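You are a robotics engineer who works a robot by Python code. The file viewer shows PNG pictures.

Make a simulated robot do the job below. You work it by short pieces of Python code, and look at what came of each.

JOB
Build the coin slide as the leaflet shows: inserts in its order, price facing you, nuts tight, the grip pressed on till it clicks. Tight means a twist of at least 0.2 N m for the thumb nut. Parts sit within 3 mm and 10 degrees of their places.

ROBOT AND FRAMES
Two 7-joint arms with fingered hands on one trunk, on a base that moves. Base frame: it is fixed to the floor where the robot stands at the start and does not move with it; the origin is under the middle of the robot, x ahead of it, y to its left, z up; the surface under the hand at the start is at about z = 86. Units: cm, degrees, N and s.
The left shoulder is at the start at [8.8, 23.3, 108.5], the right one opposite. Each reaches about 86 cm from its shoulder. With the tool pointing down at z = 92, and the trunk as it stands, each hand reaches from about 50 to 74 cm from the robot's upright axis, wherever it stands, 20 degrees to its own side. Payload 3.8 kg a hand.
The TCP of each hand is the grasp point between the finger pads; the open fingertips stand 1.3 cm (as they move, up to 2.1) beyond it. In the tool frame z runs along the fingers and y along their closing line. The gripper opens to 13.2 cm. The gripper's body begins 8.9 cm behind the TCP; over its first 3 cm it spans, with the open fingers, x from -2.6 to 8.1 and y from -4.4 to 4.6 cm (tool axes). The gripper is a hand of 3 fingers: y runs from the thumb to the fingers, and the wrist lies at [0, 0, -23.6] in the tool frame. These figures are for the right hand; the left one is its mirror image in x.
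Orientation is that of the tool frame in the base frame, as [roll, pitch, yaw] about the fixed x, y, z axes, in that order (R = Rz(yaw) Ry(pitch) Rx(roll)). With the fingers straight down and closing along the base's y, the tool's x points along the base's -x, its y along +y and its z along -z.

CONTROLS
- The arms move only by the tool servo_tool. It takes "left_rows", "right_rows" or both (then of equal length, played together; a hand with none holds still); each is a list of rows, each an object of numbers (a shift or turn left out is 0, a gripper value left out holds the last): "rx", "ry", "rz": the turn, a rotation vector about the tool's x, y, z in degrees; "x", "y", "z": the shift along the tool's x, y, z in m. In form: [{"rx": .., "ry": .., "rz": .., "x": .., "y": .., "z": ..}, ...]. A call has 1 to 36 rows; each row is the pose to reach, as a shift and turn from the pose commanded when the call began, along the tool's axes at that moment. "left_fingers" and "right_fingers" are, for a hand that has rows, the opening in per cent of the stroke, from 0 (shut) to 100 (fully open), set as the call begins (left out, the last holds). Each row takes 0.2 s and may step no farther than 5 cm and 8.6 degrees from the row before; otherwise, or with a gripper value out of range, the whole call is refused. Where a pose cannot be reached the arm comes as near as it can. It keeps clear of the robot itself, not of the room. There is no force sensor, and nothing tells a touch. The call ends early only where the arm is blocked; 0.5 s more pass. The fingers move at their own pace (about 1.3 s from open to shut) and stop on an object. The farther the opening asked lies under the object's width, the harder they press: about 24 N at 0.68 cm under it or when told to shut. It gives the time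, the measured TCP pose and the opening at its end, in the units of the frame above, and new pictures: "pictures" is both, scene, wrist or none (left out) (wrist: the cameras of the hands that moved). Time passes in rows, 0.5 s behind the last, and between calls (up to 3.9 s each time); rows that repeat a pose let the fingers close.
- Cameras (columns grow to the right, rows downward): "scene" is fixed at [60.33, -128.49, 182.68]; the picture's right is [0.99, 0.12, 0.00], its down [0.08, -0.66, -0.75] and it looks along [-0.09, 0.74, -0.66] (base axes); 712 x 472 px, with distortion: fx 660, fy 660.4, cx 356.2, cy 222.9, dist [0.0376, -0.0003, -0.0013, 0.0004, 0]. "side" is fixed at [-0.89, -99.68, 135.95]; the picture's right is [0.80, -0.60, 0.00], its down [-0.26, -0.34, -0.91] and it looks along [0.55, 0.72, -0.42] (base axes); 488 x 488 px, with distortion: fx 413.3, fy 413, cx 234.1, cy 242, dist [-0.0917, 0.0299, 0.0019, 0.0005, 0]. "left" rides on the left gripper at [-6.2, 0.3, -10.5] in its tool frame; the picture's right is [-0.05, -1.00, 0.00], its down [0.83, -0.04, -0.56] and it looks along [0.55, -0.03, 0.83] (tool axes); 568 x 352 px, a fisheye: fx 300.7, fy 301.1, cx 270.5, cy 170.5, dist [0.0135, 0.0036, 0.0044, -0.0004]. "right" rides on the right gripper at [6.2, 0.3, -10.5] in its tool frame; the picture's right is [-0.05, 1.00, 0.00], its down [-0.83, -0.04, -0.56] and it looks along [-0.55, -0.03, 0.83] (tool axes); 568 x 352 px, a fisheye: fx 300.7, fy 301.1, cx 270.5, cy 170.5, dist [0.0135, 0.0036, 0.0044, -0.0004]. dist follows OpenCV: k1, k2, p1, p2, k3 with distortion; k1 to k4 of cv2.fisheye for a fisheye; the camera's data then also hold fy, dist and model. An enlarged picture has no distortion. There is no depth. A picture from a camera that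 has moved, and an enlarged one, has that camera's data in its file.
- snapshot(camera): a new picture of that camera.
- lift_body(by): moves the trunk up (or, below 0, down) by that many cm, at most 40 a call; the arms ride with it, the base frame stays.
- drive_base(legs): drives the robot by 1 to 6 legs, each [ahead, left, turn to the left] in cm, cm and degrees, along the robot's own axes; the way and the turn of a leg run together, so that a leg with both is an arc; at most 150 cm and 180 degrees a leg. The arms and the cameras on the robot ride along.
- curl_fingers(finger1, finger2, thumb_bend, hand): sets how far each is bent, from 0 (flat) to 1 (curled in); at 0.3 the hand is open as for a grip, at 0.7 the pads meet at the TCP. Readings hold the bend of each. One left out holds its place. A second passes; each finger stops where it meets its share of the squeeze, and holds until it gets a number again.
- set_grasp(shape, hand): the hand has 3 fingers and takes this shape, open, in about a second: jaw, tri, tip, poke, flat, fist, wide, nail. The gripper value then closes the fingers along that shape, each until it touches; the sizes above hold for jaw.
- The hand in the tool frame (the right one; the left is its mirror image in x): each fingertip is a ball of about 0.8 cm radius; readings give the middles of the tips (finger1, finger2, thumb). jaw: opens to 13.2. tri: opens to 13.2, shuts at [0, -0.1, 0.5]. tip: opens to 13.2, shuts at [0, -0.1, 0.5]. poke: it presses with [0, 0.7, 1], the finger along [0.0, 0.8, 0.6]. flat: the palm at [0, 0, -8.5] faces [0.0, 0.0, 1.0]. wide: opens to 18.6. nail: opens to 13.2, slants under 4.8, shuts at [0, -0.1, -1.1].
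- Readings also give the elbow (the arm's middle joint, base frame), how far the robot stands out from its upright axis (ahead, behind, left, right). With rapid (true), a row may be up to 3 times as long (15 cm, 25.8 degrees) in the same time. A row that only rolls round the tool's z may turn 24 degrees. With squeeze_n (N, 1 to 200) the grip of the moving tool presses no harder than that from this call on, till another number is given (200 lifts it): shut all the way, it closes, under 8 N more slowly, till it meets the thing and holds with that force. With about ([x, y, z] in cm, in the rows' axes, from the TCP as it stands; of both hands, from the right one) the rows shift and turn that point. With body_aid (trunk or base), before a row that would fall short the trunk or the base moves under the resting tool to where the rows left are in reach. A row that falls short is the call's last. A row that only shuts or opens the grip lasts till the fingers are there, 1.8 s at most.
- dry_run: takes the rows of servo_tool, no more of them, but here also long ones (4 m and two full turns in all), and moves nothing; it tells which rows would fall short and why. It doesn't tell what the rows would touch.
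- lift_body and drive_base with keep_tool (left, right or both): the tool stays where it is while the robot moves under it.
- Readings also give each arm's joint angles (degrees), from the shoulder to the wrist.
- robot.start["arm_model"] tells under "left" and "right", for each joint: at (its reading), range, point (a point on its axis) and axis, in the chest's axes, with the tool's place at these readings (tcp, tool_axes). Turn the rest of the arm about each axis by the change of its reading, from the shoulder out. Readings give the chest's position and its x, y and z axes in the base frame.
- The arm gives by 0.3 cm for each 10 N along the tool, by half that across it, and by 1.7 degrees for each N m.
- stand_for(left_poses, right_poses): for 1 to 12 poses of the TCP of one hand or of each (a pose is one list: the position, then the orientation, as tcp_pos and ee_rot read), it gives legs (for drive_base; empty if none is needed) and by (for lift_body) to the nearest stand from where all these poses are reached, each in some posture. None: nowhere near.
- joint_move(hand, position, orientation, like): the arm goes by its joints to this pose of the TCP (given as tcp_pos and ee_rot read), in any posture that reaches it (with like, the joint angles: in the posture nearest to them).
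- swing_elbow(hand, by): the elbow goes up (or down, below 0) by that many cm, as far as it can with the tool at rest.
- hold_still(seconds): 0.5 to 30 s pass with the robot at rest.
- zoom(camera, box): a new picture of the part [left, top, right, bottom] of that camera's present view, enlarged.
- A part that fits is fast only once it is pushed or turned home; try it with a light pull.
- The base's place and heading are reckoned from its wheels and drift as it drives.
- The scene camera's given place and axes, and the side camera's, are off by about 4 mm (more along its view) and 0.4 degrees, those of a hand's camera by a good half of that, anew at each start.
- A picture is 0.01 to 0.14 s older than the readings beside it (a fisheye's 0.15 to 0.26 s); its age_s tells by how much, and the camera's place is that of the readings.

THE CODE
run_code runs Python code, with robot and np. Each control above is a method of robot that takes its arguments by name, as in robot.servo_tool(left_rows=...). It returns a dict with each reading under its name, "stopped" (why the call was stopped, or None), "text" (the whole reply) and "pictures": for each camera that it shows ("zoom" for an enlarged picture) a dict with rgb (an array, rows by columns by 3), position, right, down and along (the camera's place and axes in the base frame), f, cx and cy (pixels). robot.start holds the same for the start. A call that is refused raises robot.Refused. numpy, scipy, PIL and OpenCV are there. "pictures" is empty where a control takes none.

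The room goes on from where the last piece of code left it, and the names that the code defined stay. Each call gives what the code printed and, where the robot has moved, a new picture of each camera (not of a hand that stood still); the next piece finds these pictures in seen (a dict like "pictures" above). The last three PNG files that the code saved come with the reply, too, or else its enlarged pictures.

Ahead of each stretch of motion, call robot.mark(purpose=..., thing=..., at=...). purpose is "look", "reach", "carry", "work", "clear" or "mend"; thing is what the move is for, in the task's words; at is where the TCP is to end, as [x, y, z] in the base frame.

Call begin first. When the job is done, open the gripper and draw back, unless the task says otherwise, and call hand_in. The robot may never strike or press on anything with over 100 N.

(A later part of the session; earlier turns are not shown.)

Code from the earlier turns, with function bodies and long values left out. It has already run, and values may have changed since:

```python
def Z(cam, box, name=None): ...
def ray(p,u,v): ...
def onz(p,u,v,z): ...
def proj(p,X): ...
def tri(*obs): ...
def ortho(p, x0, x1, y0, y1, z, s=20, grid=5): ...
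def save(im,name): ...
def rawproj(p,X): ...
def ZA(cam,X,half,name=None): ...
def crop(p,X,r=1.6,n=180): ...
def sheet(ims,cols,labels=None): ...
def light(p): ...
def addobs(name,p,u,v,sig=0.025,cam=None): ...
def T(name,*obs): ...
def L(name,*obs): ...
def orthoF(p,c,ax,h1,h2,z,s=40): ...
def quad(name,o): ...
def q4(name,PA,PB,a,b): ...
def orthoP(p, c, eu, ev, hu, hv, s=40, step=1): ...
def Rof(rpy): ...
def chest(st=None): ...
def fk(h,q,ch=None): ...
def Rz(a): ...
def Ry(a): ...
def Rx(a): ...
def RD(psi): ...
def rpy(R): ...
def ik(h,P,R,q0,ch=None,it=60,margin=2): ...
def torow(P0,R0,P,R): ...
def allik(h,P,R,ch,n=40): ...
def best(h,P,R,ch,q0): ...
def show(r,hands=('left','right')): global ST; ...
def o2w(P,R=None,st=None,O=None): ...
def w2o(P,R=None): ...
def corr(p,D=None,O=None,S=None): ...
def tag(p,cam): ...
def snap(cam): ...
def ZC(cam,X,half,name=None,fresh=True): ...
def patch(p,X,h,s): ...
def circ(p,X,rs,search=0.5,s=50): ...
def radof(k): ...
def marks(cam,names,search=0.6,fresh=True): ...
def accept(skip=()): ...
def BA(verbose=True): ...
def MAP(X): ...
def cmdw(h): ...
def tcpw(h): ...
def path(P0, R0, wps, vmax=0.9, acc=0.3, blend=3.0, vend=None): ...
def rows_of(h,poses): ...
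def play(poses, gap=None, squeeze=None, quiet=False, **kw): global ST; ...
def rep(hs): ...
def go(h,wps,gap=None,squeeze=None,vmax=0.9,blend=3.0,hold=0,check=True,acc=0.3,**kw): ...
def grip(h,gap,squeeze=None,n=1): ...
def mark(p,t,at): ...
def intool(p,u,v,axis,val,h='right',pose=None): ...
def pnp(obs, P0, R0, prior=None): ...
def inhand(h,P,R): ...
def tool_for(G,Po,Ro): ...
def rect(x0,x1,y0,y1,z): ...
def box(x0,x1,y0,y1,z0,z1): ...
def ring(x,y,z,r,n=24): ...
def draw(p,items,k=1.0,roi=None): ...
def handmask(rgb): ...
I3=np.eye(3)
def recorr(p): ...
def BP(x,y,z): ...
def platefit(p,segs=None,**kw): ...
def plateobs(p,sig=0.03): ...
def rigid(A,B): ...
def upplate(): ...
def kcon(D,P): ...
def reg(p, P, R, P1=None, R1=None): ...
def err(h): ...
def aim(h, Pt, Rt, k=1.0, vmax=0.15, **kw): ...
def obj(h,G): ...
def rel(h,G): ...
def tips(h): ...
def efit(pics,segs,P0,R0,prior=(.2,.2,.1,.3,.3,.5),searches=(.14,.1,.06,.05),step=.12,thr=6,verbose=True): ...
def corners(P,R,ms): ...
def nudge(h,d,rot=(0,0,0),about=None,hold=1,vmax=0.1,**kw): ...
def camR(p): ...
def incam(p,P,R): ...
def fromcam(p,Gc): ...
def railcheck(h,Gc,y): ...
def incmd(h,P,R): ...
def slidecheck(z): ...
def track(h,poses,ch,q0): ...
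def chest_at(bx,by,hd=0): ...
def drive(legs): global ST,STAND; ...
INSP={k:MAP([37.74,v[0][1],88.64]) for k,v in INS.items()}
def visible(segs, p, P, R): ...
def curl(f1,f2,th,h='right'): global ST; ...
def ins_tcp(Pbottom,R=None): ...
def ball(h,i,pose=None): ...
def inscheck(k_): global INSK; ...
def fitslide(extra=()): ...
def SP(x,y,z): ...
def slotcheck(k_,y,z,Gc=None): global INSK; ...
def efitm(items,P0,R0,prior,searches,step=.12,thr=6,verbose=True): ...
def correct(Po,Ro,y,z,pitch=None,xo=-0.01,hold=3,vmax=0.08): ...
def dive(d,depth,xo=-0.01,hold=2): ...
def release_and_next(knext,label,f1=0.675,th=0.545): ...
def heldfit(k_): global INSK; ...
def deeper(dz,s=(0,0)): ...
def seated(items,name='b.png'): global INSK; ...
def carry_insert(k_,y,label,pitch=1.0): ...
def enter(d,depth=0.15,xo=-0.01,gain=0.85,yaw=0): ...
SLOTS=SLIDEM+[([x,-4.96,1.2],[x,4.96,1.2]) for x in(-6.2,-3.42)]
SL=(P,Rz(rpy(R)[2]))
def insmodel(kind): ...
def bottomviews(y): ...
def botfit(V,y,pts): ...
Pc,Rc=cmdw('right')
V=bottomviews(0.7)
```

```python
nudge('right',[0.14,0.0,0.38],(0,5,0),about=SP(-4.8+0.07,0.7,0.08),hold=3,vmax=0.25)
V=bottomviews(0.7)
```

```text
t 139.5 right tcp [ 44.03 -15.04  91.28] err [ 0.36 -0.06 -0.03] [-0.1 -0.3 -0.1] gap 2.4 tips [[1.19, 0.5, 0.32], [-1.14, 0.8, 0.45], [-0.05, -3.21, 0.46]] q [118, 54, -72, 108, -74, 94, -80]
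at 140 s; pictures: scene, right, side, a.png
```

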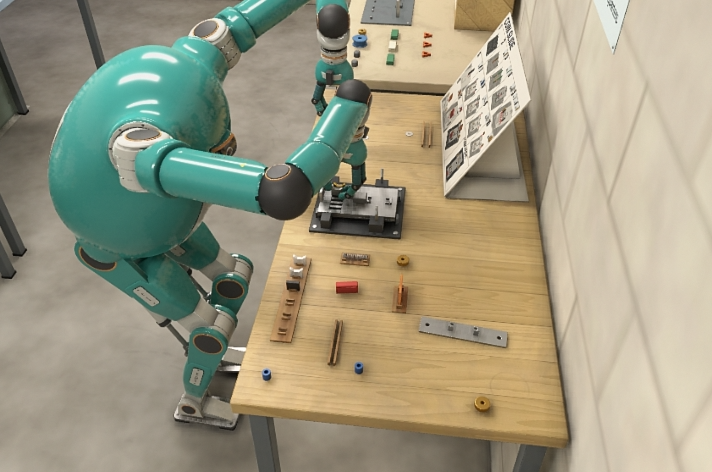

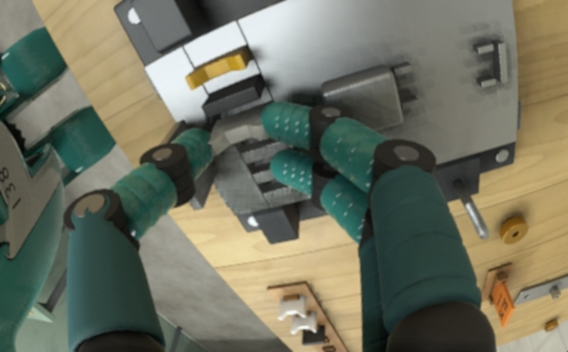

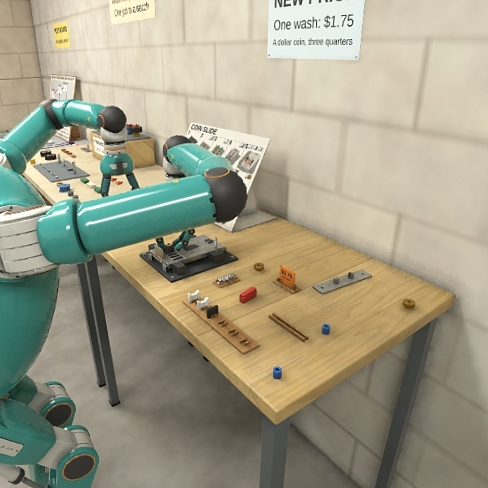

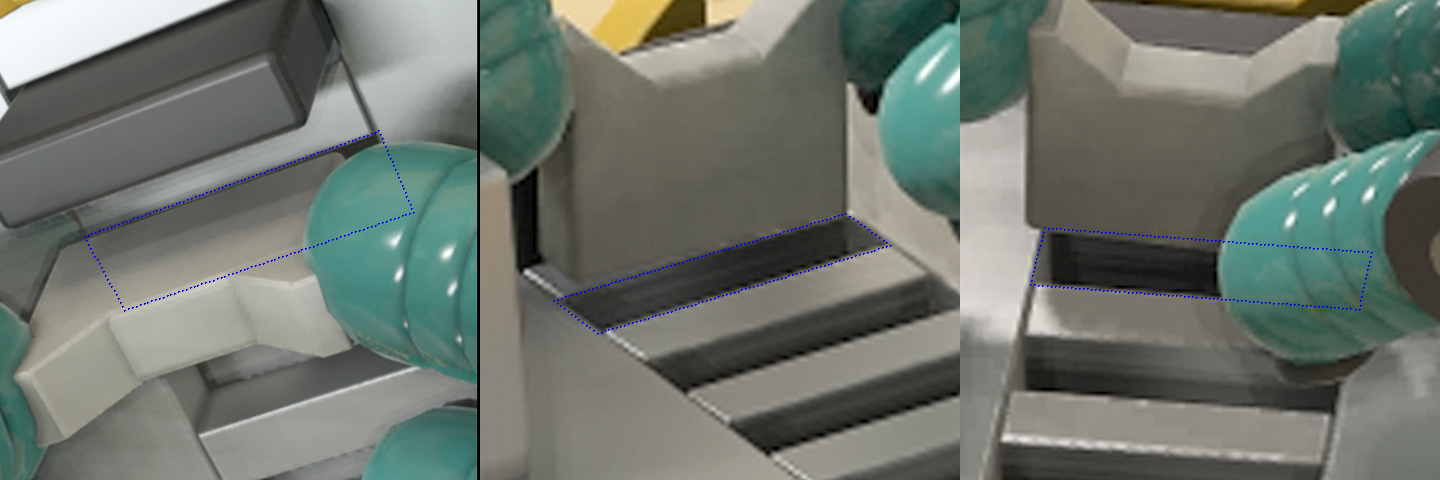

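```python
Po,Ro,d=botfit(V,0.7,[(60,246),(340,153),(577,283),(545,258),(848,208),(1029,224)])
l=ZC('left',SP(-7,0.7,2.3),16); c=ZC('right',SP(-7.3,0.7,2.5),50)
save(np.hstack([l['rgb'],c['rgb']]),'a.png')
```

```text
pnp [ 42.72 -14.08  89.15] rpy [ 0.1  0.9 -1. ] res [0.04 0.04 0.04 0.04 0.01 0.03]
bottom rel slot [-0.142  0.171  0.351]
at 140 s; pictures: a.png
```

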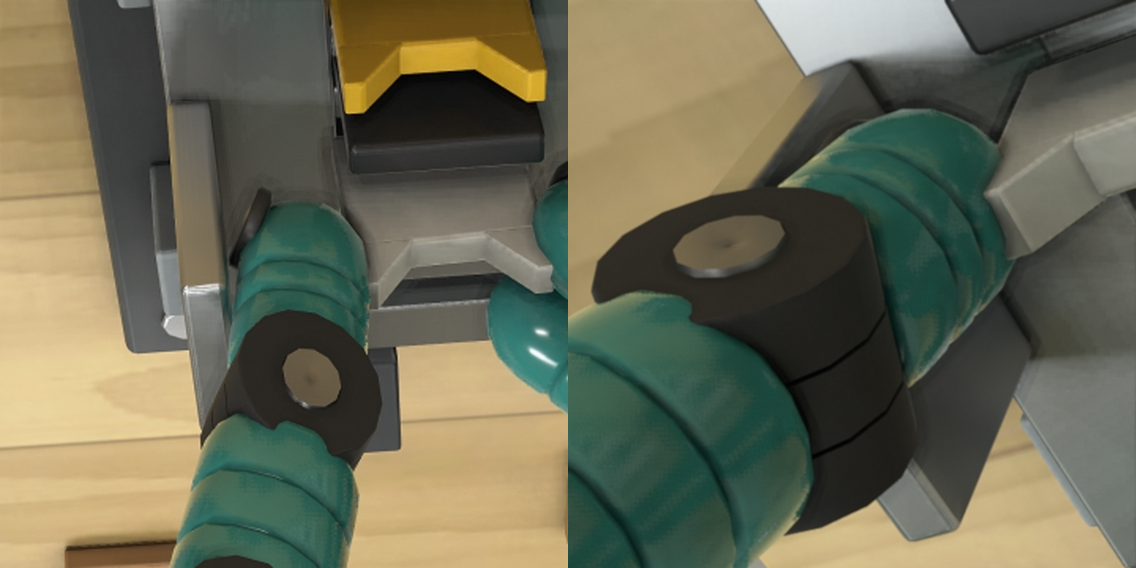

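```python
nudge('right',[0.13,-0.15,-0.2],hold=3)
V=bottomviews(0.7)
```

```text
t 140.8 right tcp [ 44.02 -15.08  91.17] err [0.22 0.05 0.06] [ 0.1 -0.1 -0.4] gap 2.45 tips [[1.22, 0.54, 0.41], [-1.14, 0.8, 0.45], [0.02, -3.27, 0.54]] q [117, 54, -72, 107, -74, 94, -81]
at 141 s; pictures: scene, side, a.png
```

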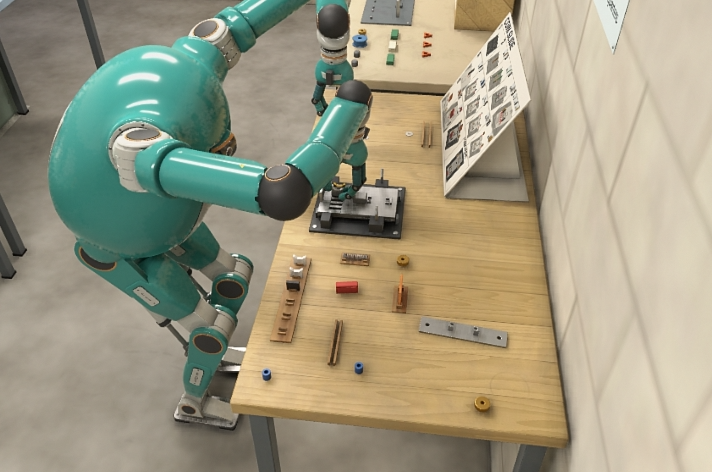

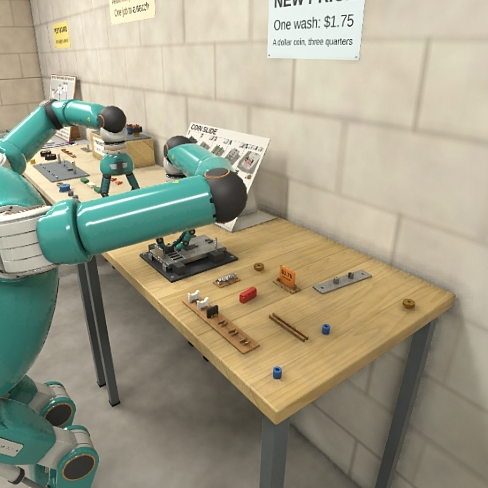

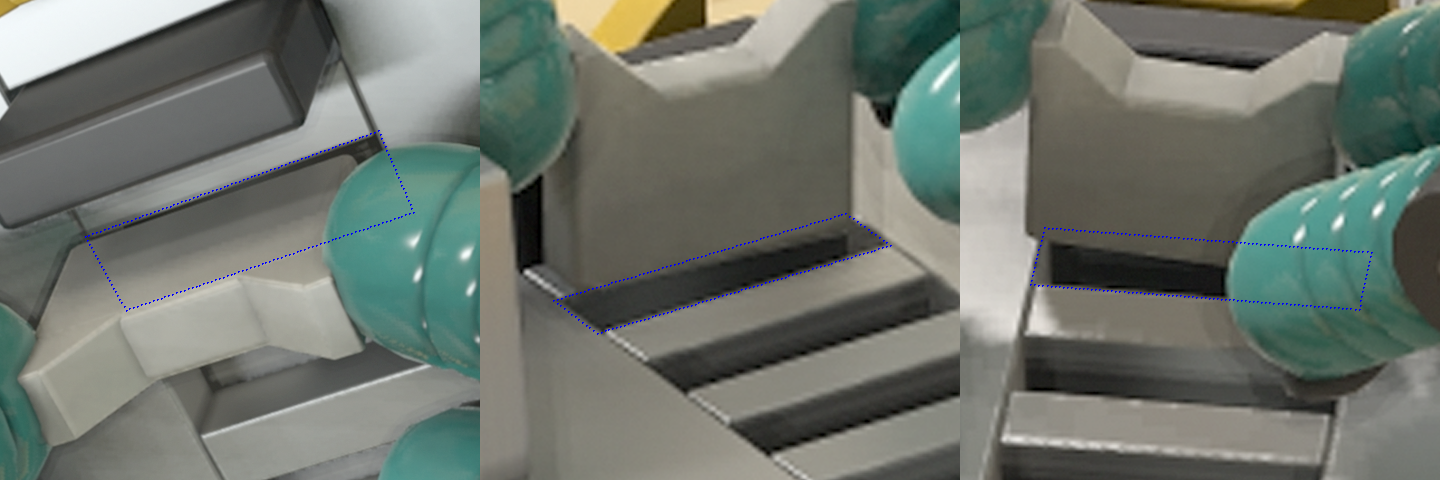

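```python
Po,Ro,d=botfit(V,0.7,[(73,246),(353,155),(581,293),(550,268),(852,224),(1028,237)])
nudge('right',[-d[0]*0.9,-d[1]*0.9,-0.12],hold=3)
V=bottomviews(0.7)
```

```text
pnp [ 42.74 -14.16  89.04] rpy [-0.4  1.8 -2. ] res [0.01 0.01 0.03 0.02 0.03 0.03]
bottom rel slot [-0.121  0.097  0.245]
t 142.1 right tcp [ 43.98 -15.22  91.17] err [ 0.07 -0.    0.18] [ 0.  -0.  -0.2] gap 2.56 tips [[1.22, 0.54, 0.41], [-1.14, 0.8, 0.45], [0.12, -3.45, 0.48]] q [117, 54, -72, 107, -74, 94, -81]
at 142 s; pictures: scene, side, a.png
```

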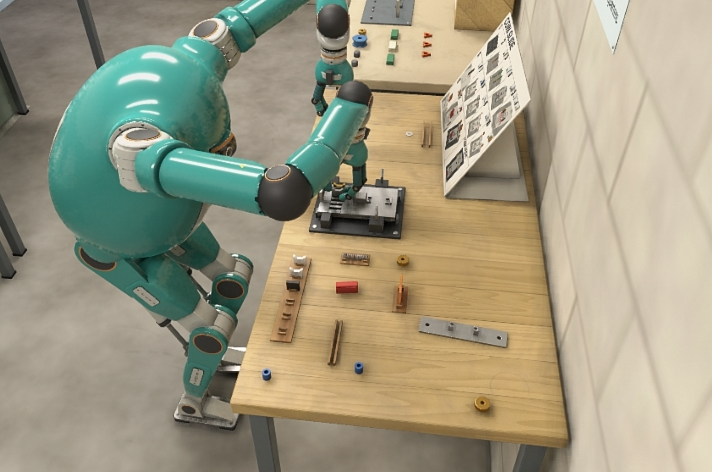

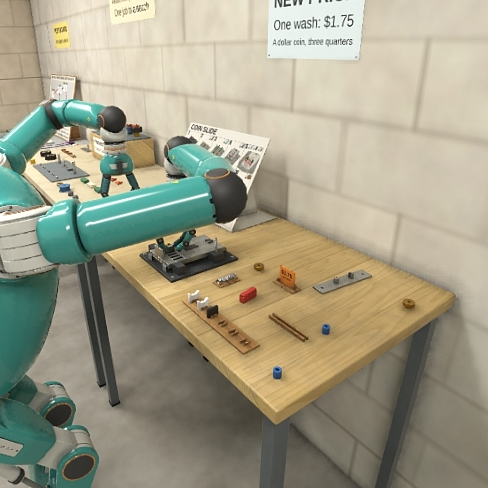

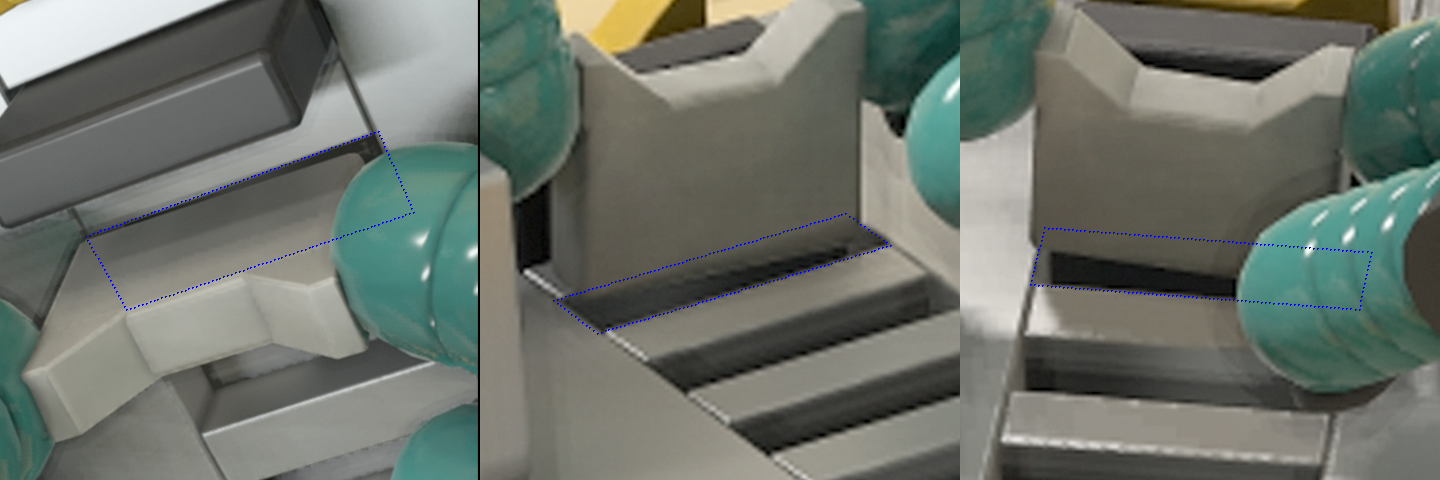

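```python
Po,Ro,d=botfit(V,0.7,[(82,243),(362,152),(587,298),(555,273),(857,232),(1033,245)])
Pc,Rc=cmdw('right'); s=np.array([-d[0]*1.1,-d[1]*0.9,0])
play({'right':[(Pc+s+[0,0,z],Rc) for z in(0,-0.05,-0.2,-0.35,-0.45,-0.45,-0.45,-0.45)]})
V=bottomviews(0.7)
```

```text
pnp [ 42.79 -14.18  88.97] rpy [-0.4  2.2 -2.2] res [0.02 0.02 0.03 0.01 0.04 0.02]
bottom rel slot [-0.076  0.076  0.177]
t 143.9 right tcp [ 44.07 -15.24  90.73] err [0.08 0.05 0.19] [ 0.  -0.  -0.1] gap 2.57 tips [[1.16, 0.36, 0.35], [-1.14, 0.8, 0.45], [0.12, -3.45, 0.48]] q [117, 54, -72, 107, -74, 93, -81]
at 144 s; pictures: scene, right, side, a.png
```

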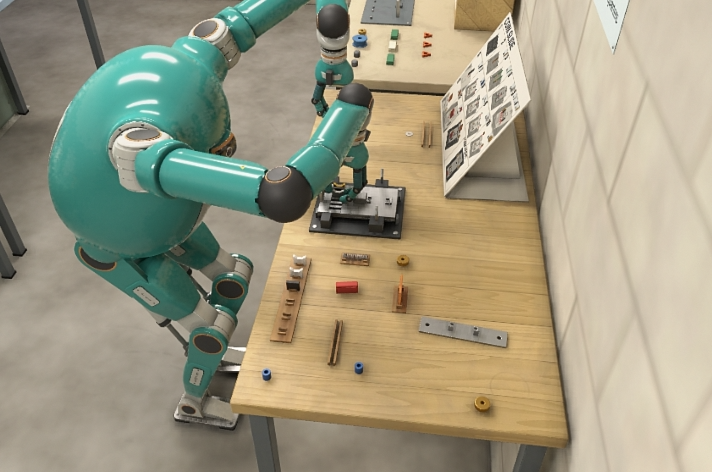

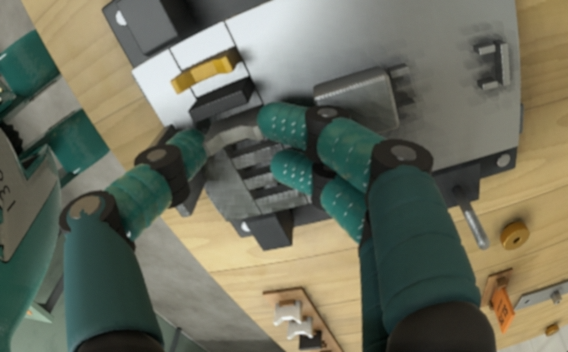

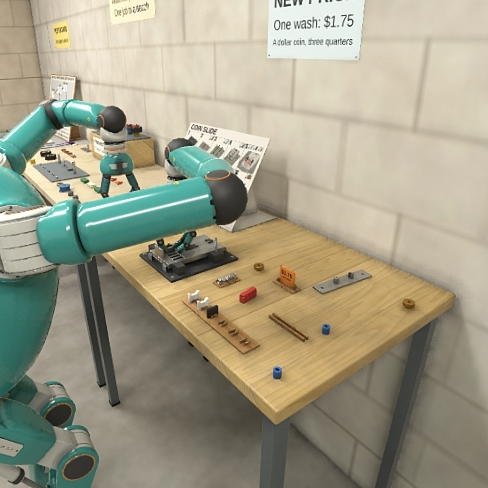

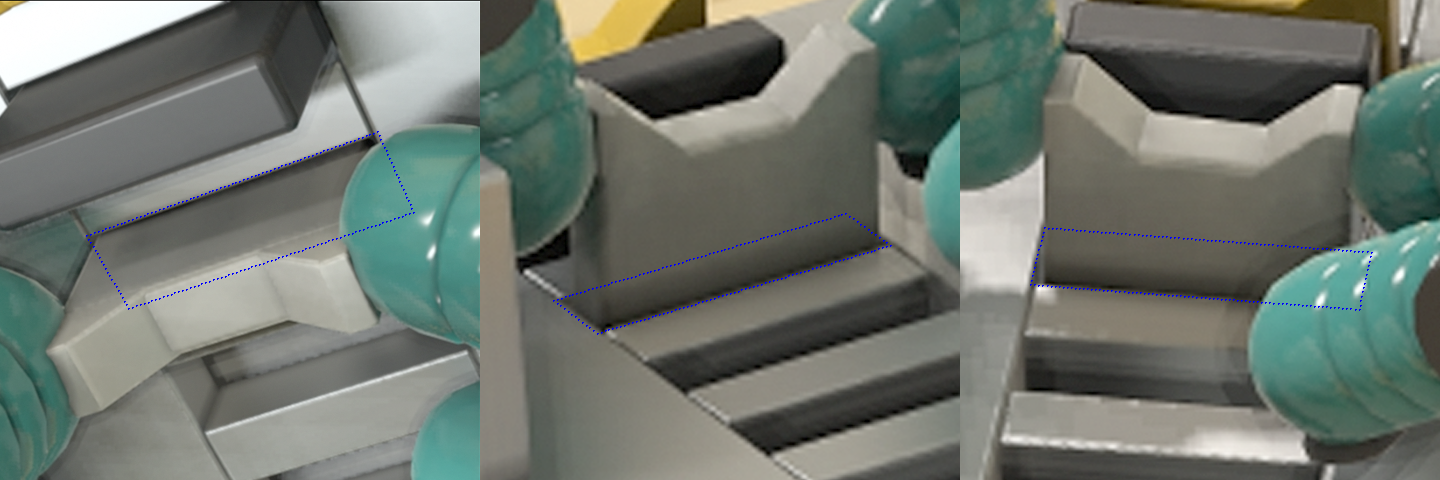

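```python
mark('clear','white insert',cmdw('right')[0]+[0,0,4])
curl(0.703,None,0.545)
V=bottomviews(0.7)
```

```text
t 144.8 right tcp [ 44.3  -15.21  90.87] err [0.31 0.08 0.33] [ 0.1 -0.3 -0.3] gap 2.64 tips [[1.16, 0.36, 0.35], [-1.14, 0.8, 0.45], [-0.02, -3.65, 0.53]] q [117, 54, -72, 107, -75, 93, -81]
  bend [0.72, 0.7, 0.54] None
at 145 s; pictures: scene, side, a.png
```

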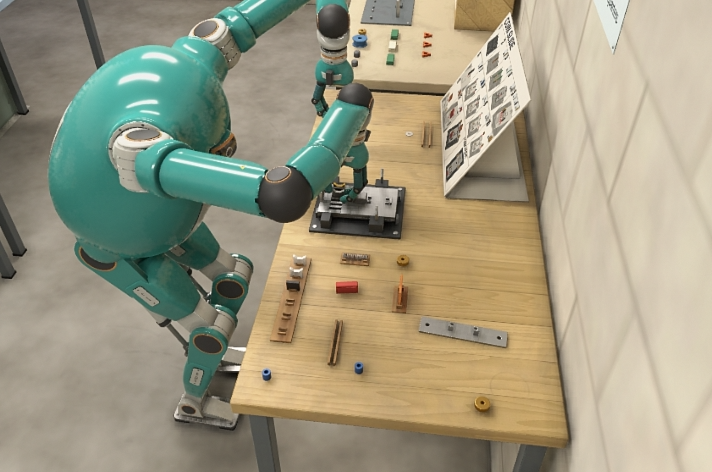

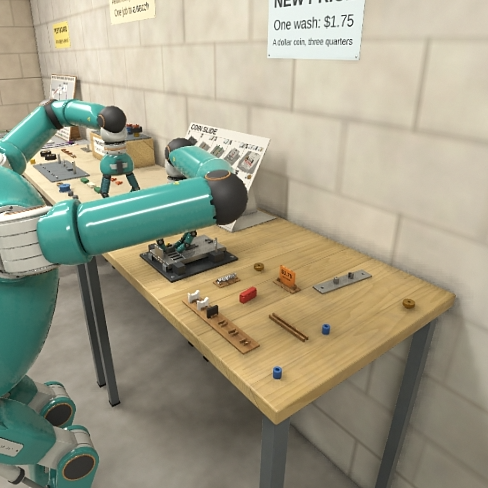

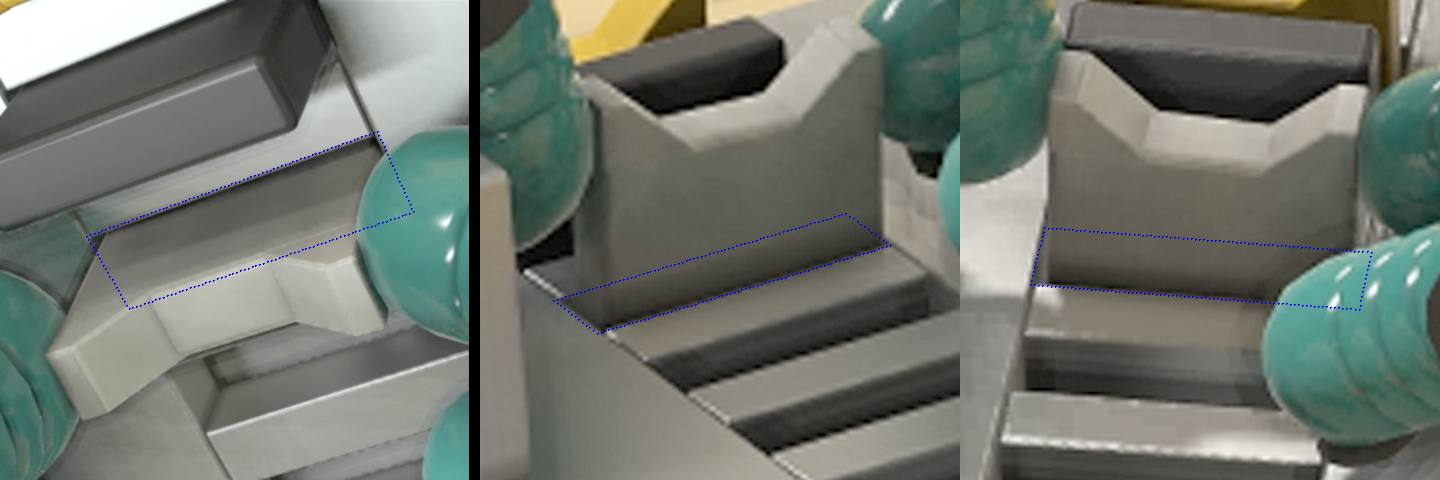

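```python
curl(0.675,None,None)
V=bottomviews(0.7)
```

```text
t 145.7 right tcp [ 44.28 -15.19  90.9 ] err [0.29 0.1  0.36] [ 0.  -0.4 -0.2] gap 2.68 tips [[1.23, 0.48, 0.28], [-1.14, 0.8, 0.45], [-0.02, -3.65, 0.53]] q [117, 54, -72, 107, -74, 93, -81]
  bend [0.72, 0.7, 0.55] None
at 146 s; pictures: scene, side, a.png
```

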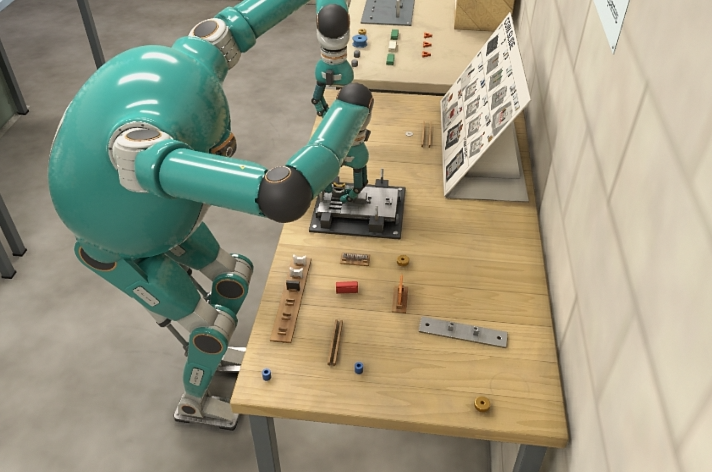

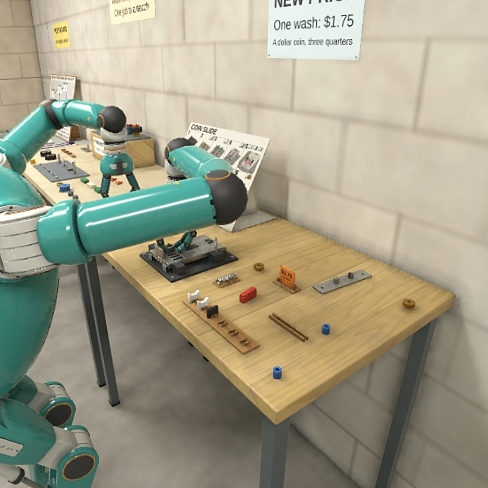

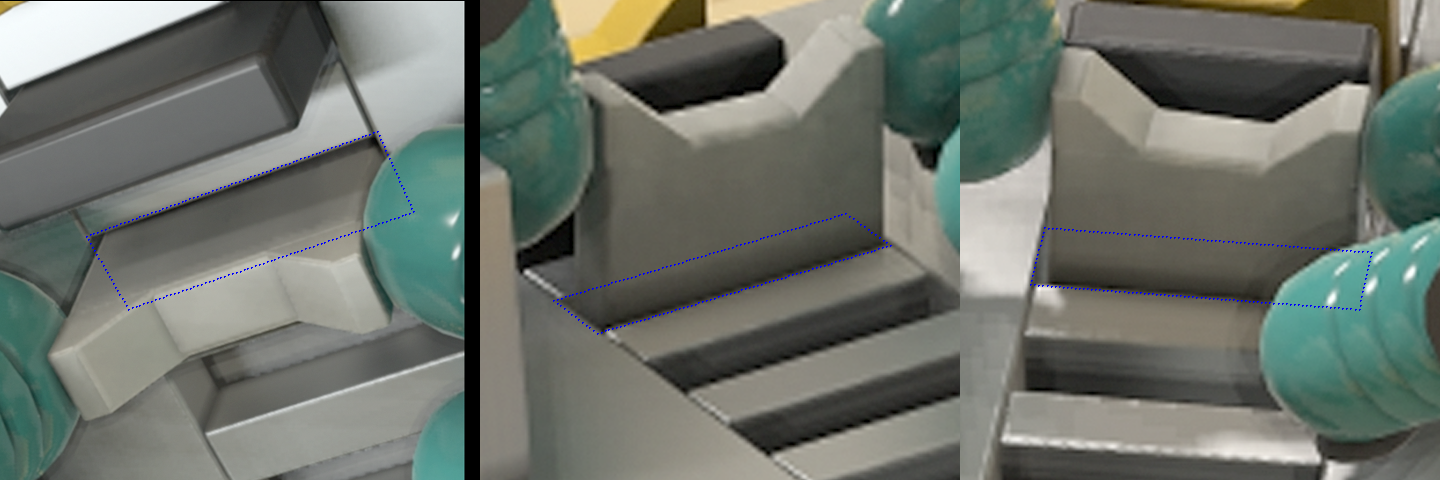

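```python
Pc,Rc=cmdw('right')
play({'right':[(Pc+[0.04*i,0,0.08*i],Rc) for i in(1,2,3,4,4,4,4)]})
V=bottomviews(0.7)
```

```text
t 147.5 right tcp [ 44.19 -15.16  91.07] err [0.04 0.13 0.21] [-0.  -0.2 -0.2] gap 3.09 tips [[1.11, 0.89, 0.4], [-1.14, 0.8, 0.45], [-0.03, -3.52, 0.46]] q [117, 54, -72, 107, -74, 94, -81]
at 147 s; pictures: scene, right, side, a.png
```

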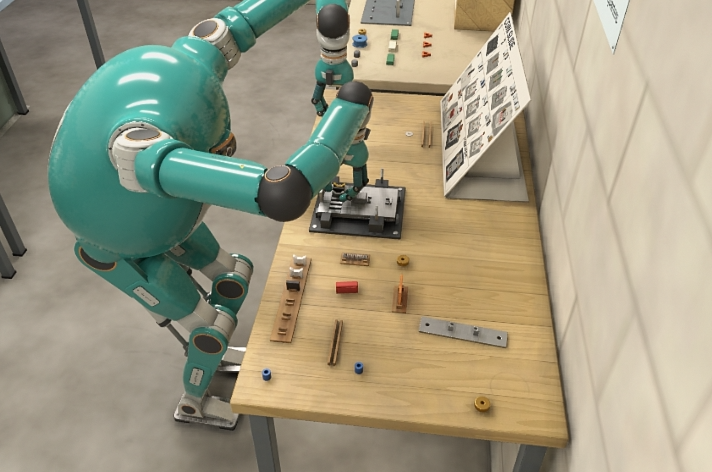

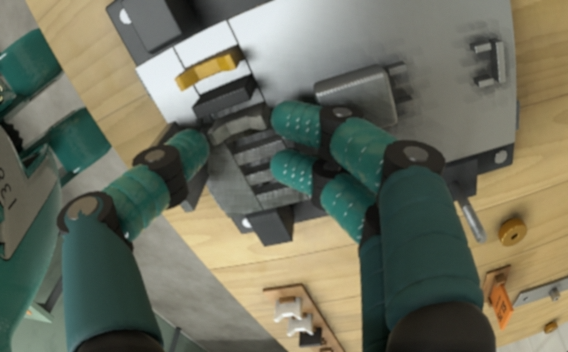

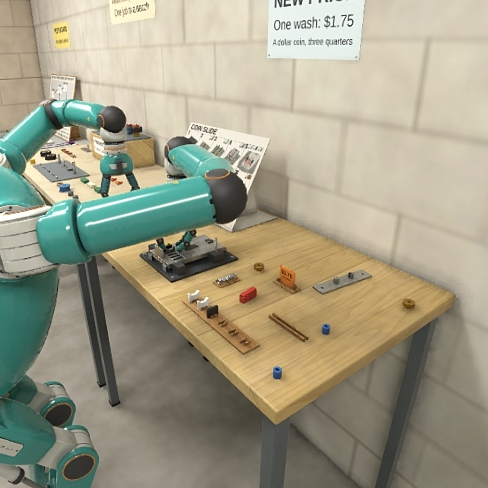

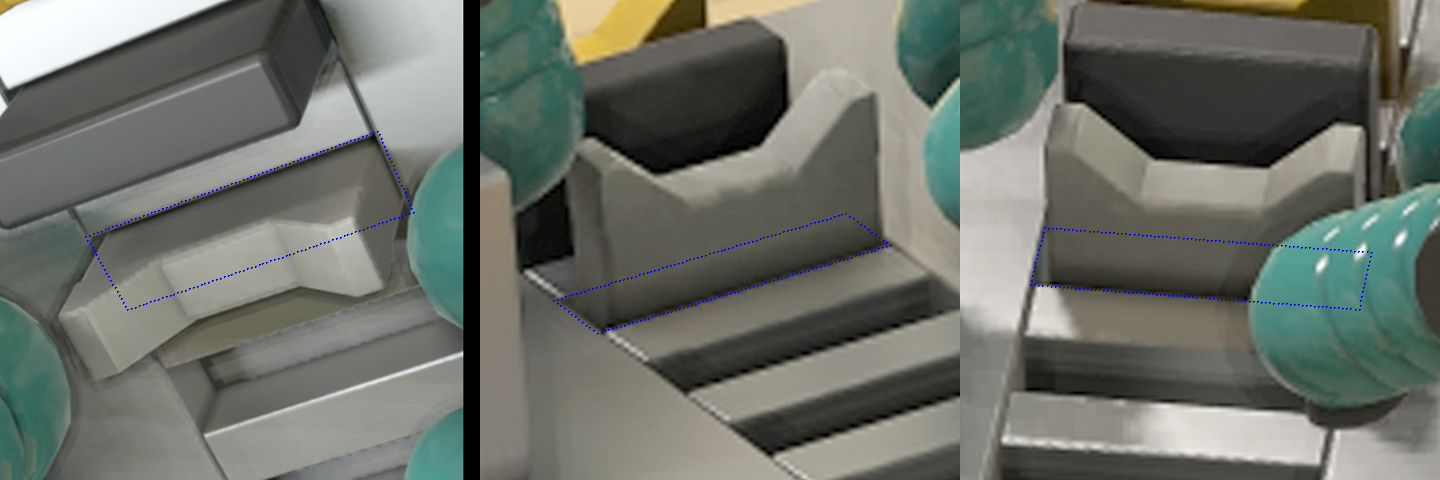

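```python
Ri=Ry(4)@RD(252.8); PIN=np.array([0.6,-1.5,0.4]); HG=1.93; BI=np.array([0.0,-0.05,0.2])
def goto_insert(k_,label,pre=None):
    Pc,Rc=cmdw('right'); Pg,_=ins_tcp(INSP[k_]-[0,0,2.2]); Pg=Pg-BI
    mark('reach',label,Pg)
    w=[(Pc+[0.15,0,1.6],Rc,0.25),([Pc[0]+0.3,Pc[1]-1,95],Rc),(Pg+[0,0.5,5.2],Ri),(Pg+[0,0,1.9],Ri,0.5)]
    if pre:
        go('right',w,blend=1.5,squeeze=12,acc=0.35); curl(*pre); go('right',[(Pg,Ri)],vmax=0.2,hold=3,check=False)
    else: go('right',w+[(Pg,Ri,0.25)],blend=1.5,squeeze=12,hold=3,acc=0.35)
    return inscheck(k_)
Pv=goto_insert('w2','white insert',(0.693,None,0.525))
seated([('y',3.5),('b',2.1),('w',0.7)])
```

```text
t 150.1 right tcp [ 39.26 -38.55  90.42] err [ 0.27 -0.04  0.13] [-0.3  0.2  0.1] gap 3.51 tips [[1.16, 1.29, 0.49], [-1.14, 0.8, 0.45], [-0.03, -3.64, 0.46]] q [100, 98, -66, 126, -74, 89, -110]
t 151.0 right tcp [ 39.24 -38.54  90.44] err [ 0.25 -0.03  0.15] [-0.3  0.2  0.1] gap 3.43 tips [[1.29, 0.94, 0.49], [-1.14, 0.8, 0.45], [-0.01, -3.8, 0.34]] q [100, 98, -66, 126, -74, 89, -110]
  bend [0.69, 0.7, 0.52] None
t 152.3 right tcp [ 39.14 -38.71  88.54] err [ 0.15 -0.2   0.15] [-0.3  0.2  0.1] gap 3.43 tips [[1.29, 0.94, 0.49], [-1.14, 0.8, 0.45], [-0.01, -3.8, 0.34]] q [98, 97, -66, 127, -76, 87, -110]
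efit d [-0.053  0.157 -0.024] rot [-0.31  0.01  0.24] n 276 of 316 med 0.018
thumb [-2.17 -0.21  2.13] f1 [ 2.72 -0.37  1.63] f2 [ 1.88 -2.65  1.74]
at 152 s; pictures: scene, right, side, a.png, b.png
```

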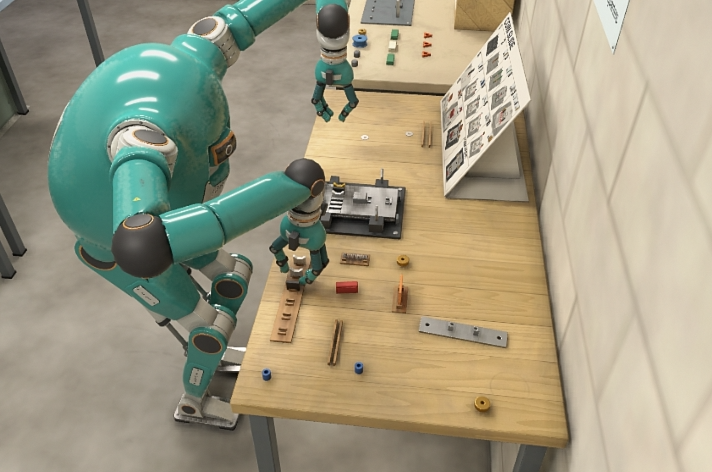

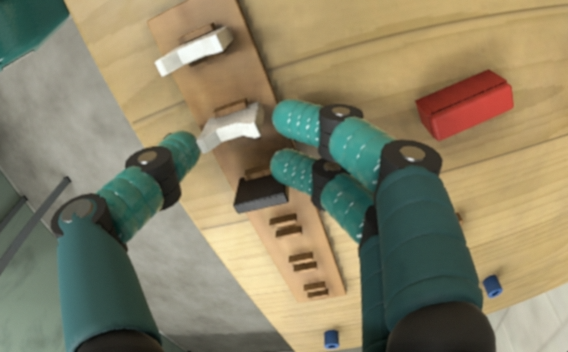

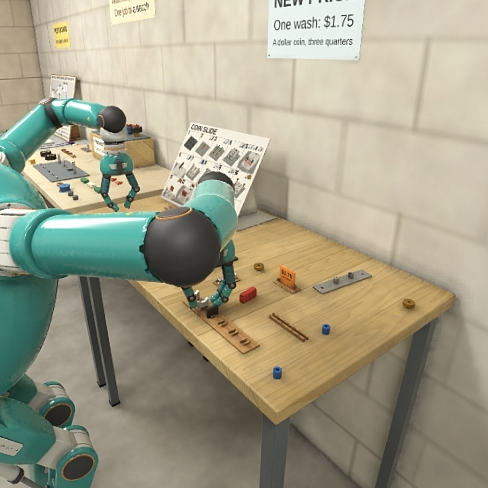

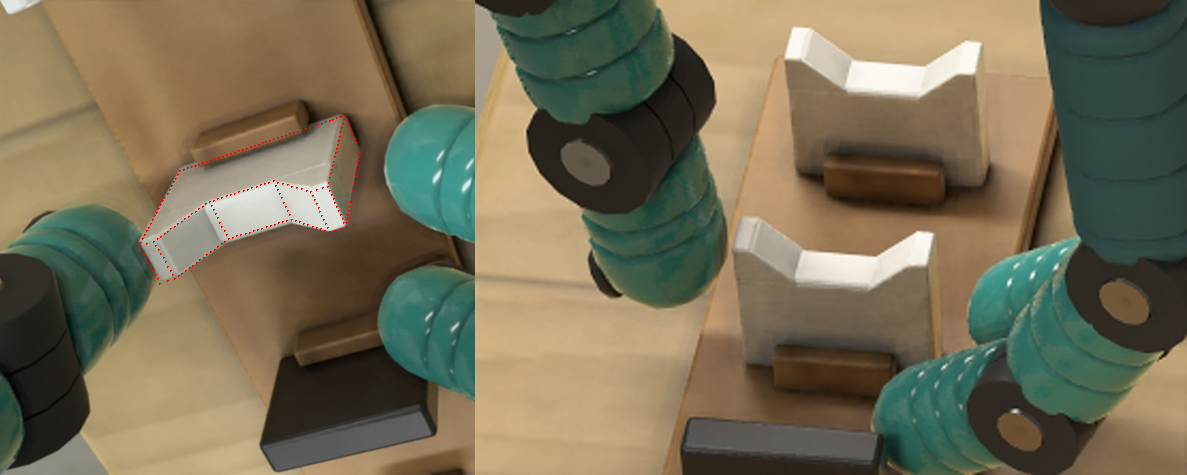

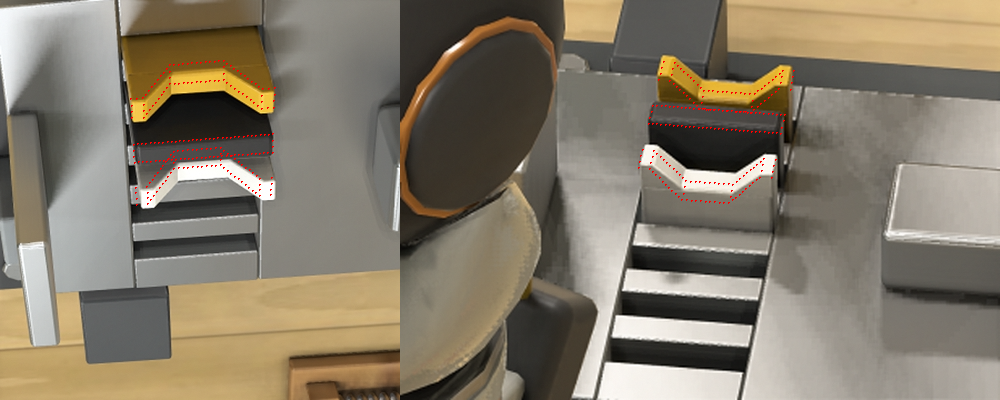

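```python
nudge('right',[-0.13,0.2,0.0],hold=1)
curl(0.728,None,0.563)
Pv=inscheck('w2')
```

```text
t 152.8 right tcp [ 38.86 -38.54  88.48] err [-0.   -0.23  0.09] [-0.3  0.2  0.1] gap 3.43 tips [[1.29, 0.94, 0.49], [-1.14, 0.8, 0.45], [-0.01, -3.8, 0.34]] q [98, 97, -66, 127, -76, 87, -109]
t 154.0 right tcp [ 38.87 -38.56  88.48] err [ 0.01 -0.25  0.09] [-0.3  0.2  0.1] gap 2.42 tips [[1.14, 0.62, 0.35], [-1.14, 0.8, 0.45], [0.05, -3.26, 0.37]] q [98, 97, -66, 127, -76, 87, -109]
  bend [0.71, 0.7, 0.56] None
efit d [ 0.216  0.01  -0.02 ] rot [0.04 0.02 0.27] n 177 of 316 med 0.016
thumb [-2.18 -0.02  2.  ] f1 [ 1.84 -0.12  1.73] f2 [ 1.34 -2.35  1.68]
at 154 s; pictures: scene, right, side, a.png
```

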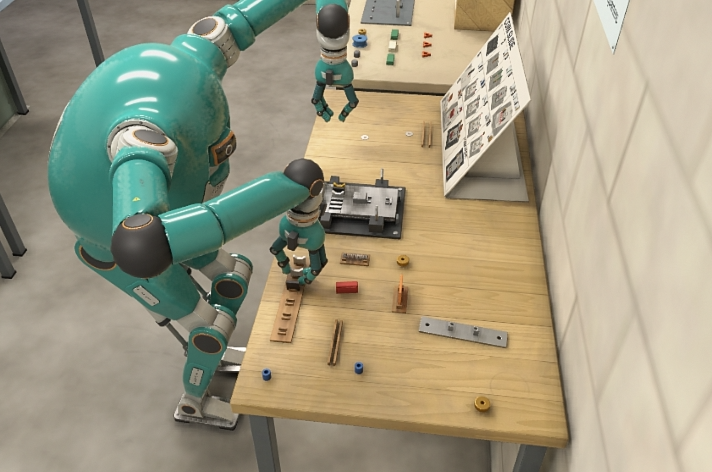

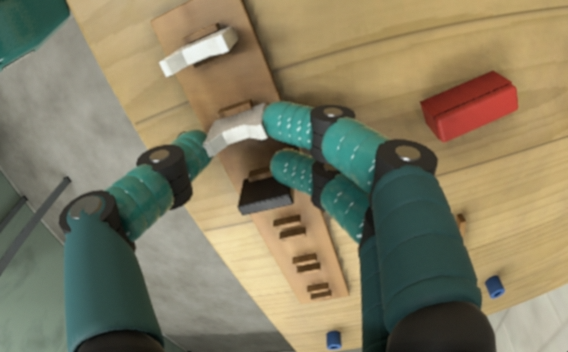

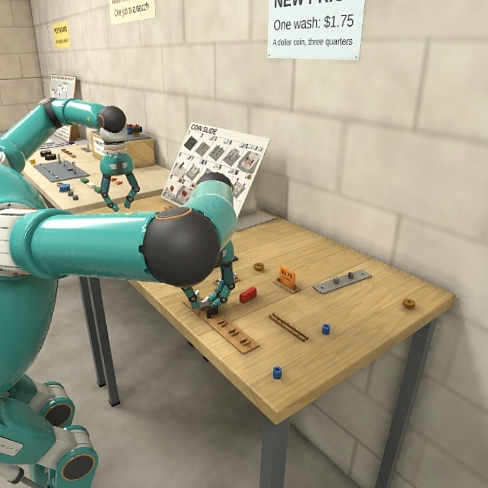

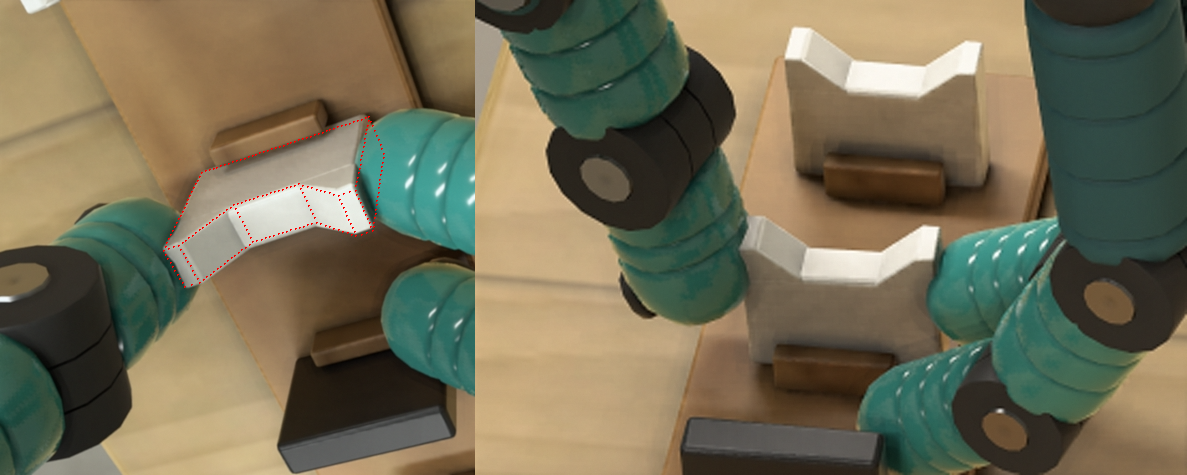

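```python
def carry_insert2(Pv,y,label,pitch,z=0.55,eslot=(0.1,-0.03,0.0)):
    G=inhand('right',Pv,I3); Pc,Rc=cmdw('right'); e,Q=err('right')
    Pt,Rt=tool_for(G,SP(-4.8+0.03,y,z),SL[1]@Ry(pitch)); Pt=Pt-np.array(eslot)
    mark('carry',label,Pt-[0,0,0.8])
    go('right',[(Pc+[0,0,1.2],Rc,0.2),(Pc+[0.5,1,6.5],Rc),(Pt+[0.25,-0.7,4.4],Rt),(Pt+[0.15,0,2],Rt,0.4),(Pt,Rt,0.2)],blend=1.5,hold=3)
    return bottomviews(y)
P,R,a_,b_=fitslide(); 
V=carry_insert2(Pv,-0.7,'white insert',1.5)
```

```text
efit d [-0.005 -0.018  0.009] rot [ 0.08  0.   -0.02] n 485 of 1588 med 0.011
slide [-0.083 -0.     0.98 ] [ 0.08  0.   -0.13]
t 157.3 right tcp [ 43.87 -16.58  91.57] err [0.09 0.08 0.1 ] [-0.3 -0.3  0.3] gap 2.4 tips [[1.14, 0.62, 0.35], [-1.14, 0.8, 0.45], [0.05, -3.26, 0.37]] q [116, 56, -70, 110, -75, 95, -83]
at 157 s; pictures: scene, right, side, a.png
```

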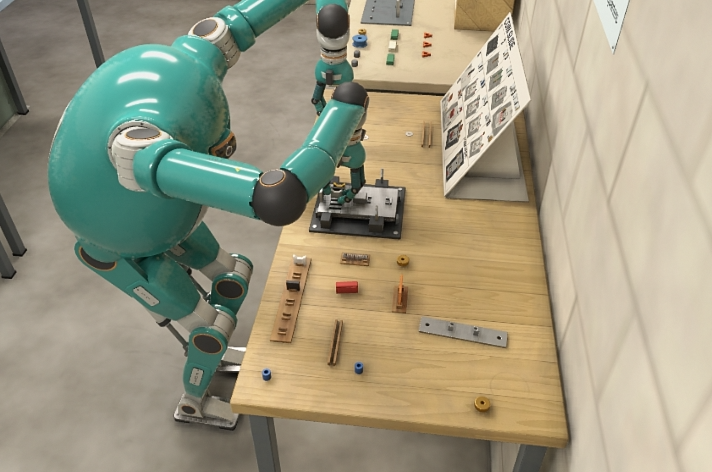

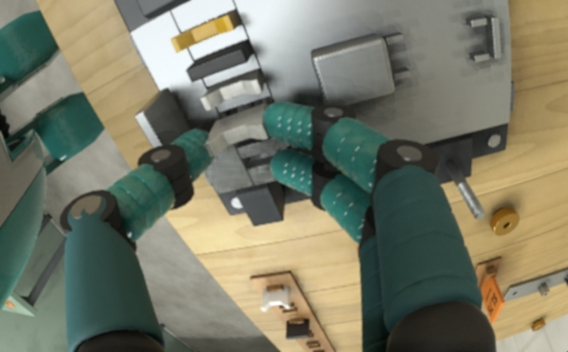

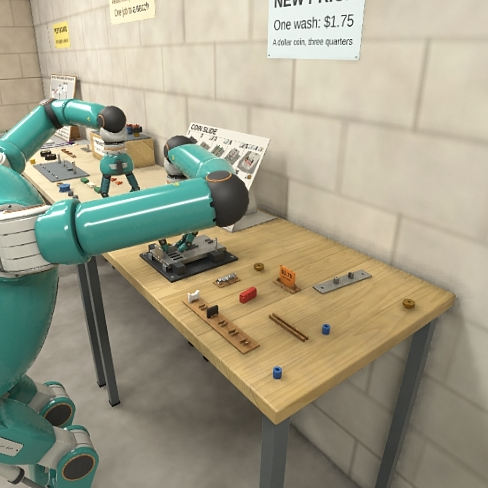

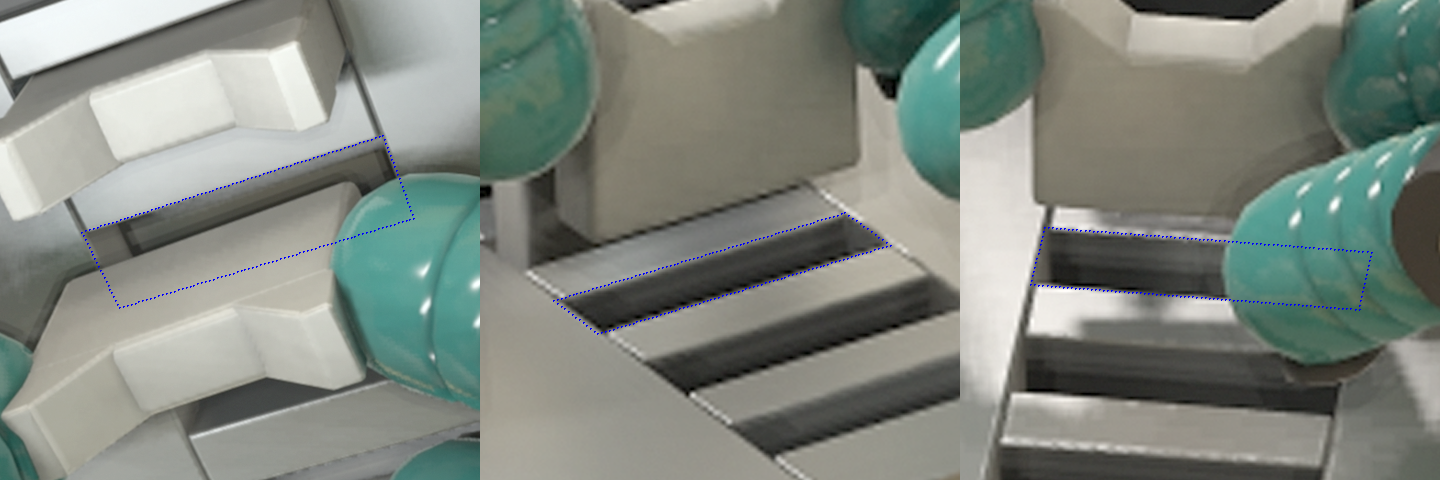

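```python
import inspect
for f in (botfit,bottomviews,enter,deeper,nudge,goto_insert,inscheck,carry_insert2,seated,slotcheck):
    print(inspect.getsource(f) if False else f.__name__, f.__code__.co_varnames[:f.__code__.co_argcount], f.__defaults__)
Po,Ro,d=botfit(V,-0.7,[(66,283),(352,182),(595,241),(558,215),(860,163),(1034,203)])
print(Po,rpy(Ro),d)
```

```text
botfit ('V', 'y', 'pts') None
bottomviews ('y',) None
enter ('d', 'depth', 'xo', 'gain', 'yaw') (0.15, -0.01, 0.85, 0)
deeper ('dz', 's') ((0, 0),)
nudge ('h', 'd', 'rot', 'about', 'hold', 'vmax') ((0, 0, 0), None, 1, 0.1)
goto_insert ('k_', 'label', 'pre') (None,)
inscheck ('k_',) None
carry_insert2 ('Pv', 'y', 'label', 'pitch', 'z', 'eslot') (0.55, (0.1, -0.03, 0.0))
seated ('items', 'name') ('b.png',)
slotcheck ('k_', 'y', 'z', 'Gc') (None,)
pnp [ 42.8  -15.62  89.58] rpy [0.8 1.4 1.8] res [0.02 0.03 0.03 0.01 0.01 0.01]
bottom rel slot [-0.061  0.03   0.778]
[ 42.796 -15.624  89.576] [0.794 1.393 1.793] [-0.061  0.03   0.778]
at 157 s; pictures: none, as the robot has not moved
```

```python
print(tcpw('right'),cmdw('right'))
```

```text
(array([ 43.87 , -16.577,  91.57 ]), array([[ 0.29 ,  0.952, -0.094],
       [ 0.956, -0.293, -0.01 ],
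       [-0.037, -0.087, -0.996]])) (array([ 43.783, -16.652,  91.471]), array([[ 0.296,  0.95 , -0.099],
       [ 0.955, -0.298, -0.005],
       [-0.034, -0.093, -0.995]]))
at 157 s; pictures: none, as the robot has not moved
```

```python
nudge('right',(0.01,-0.03,-0.62),hold=3)
V=bottomviews(-0.7)
```

```text
t 158.8 right tcp [ 44.03 -16.8   90.82] err [ 0.24 -0.12 -0.03] [-0.2 -0.1  0.1] gap 2.45 tips [[1.26, 0.51, 0.31], [-1.14, 0.8, 0.45], [-0.07, -3.21, 0.27]] q [115, 56, -70, 110, -76, 94, -84]
at 159 s; pictures: scene, right, side, a.png
```

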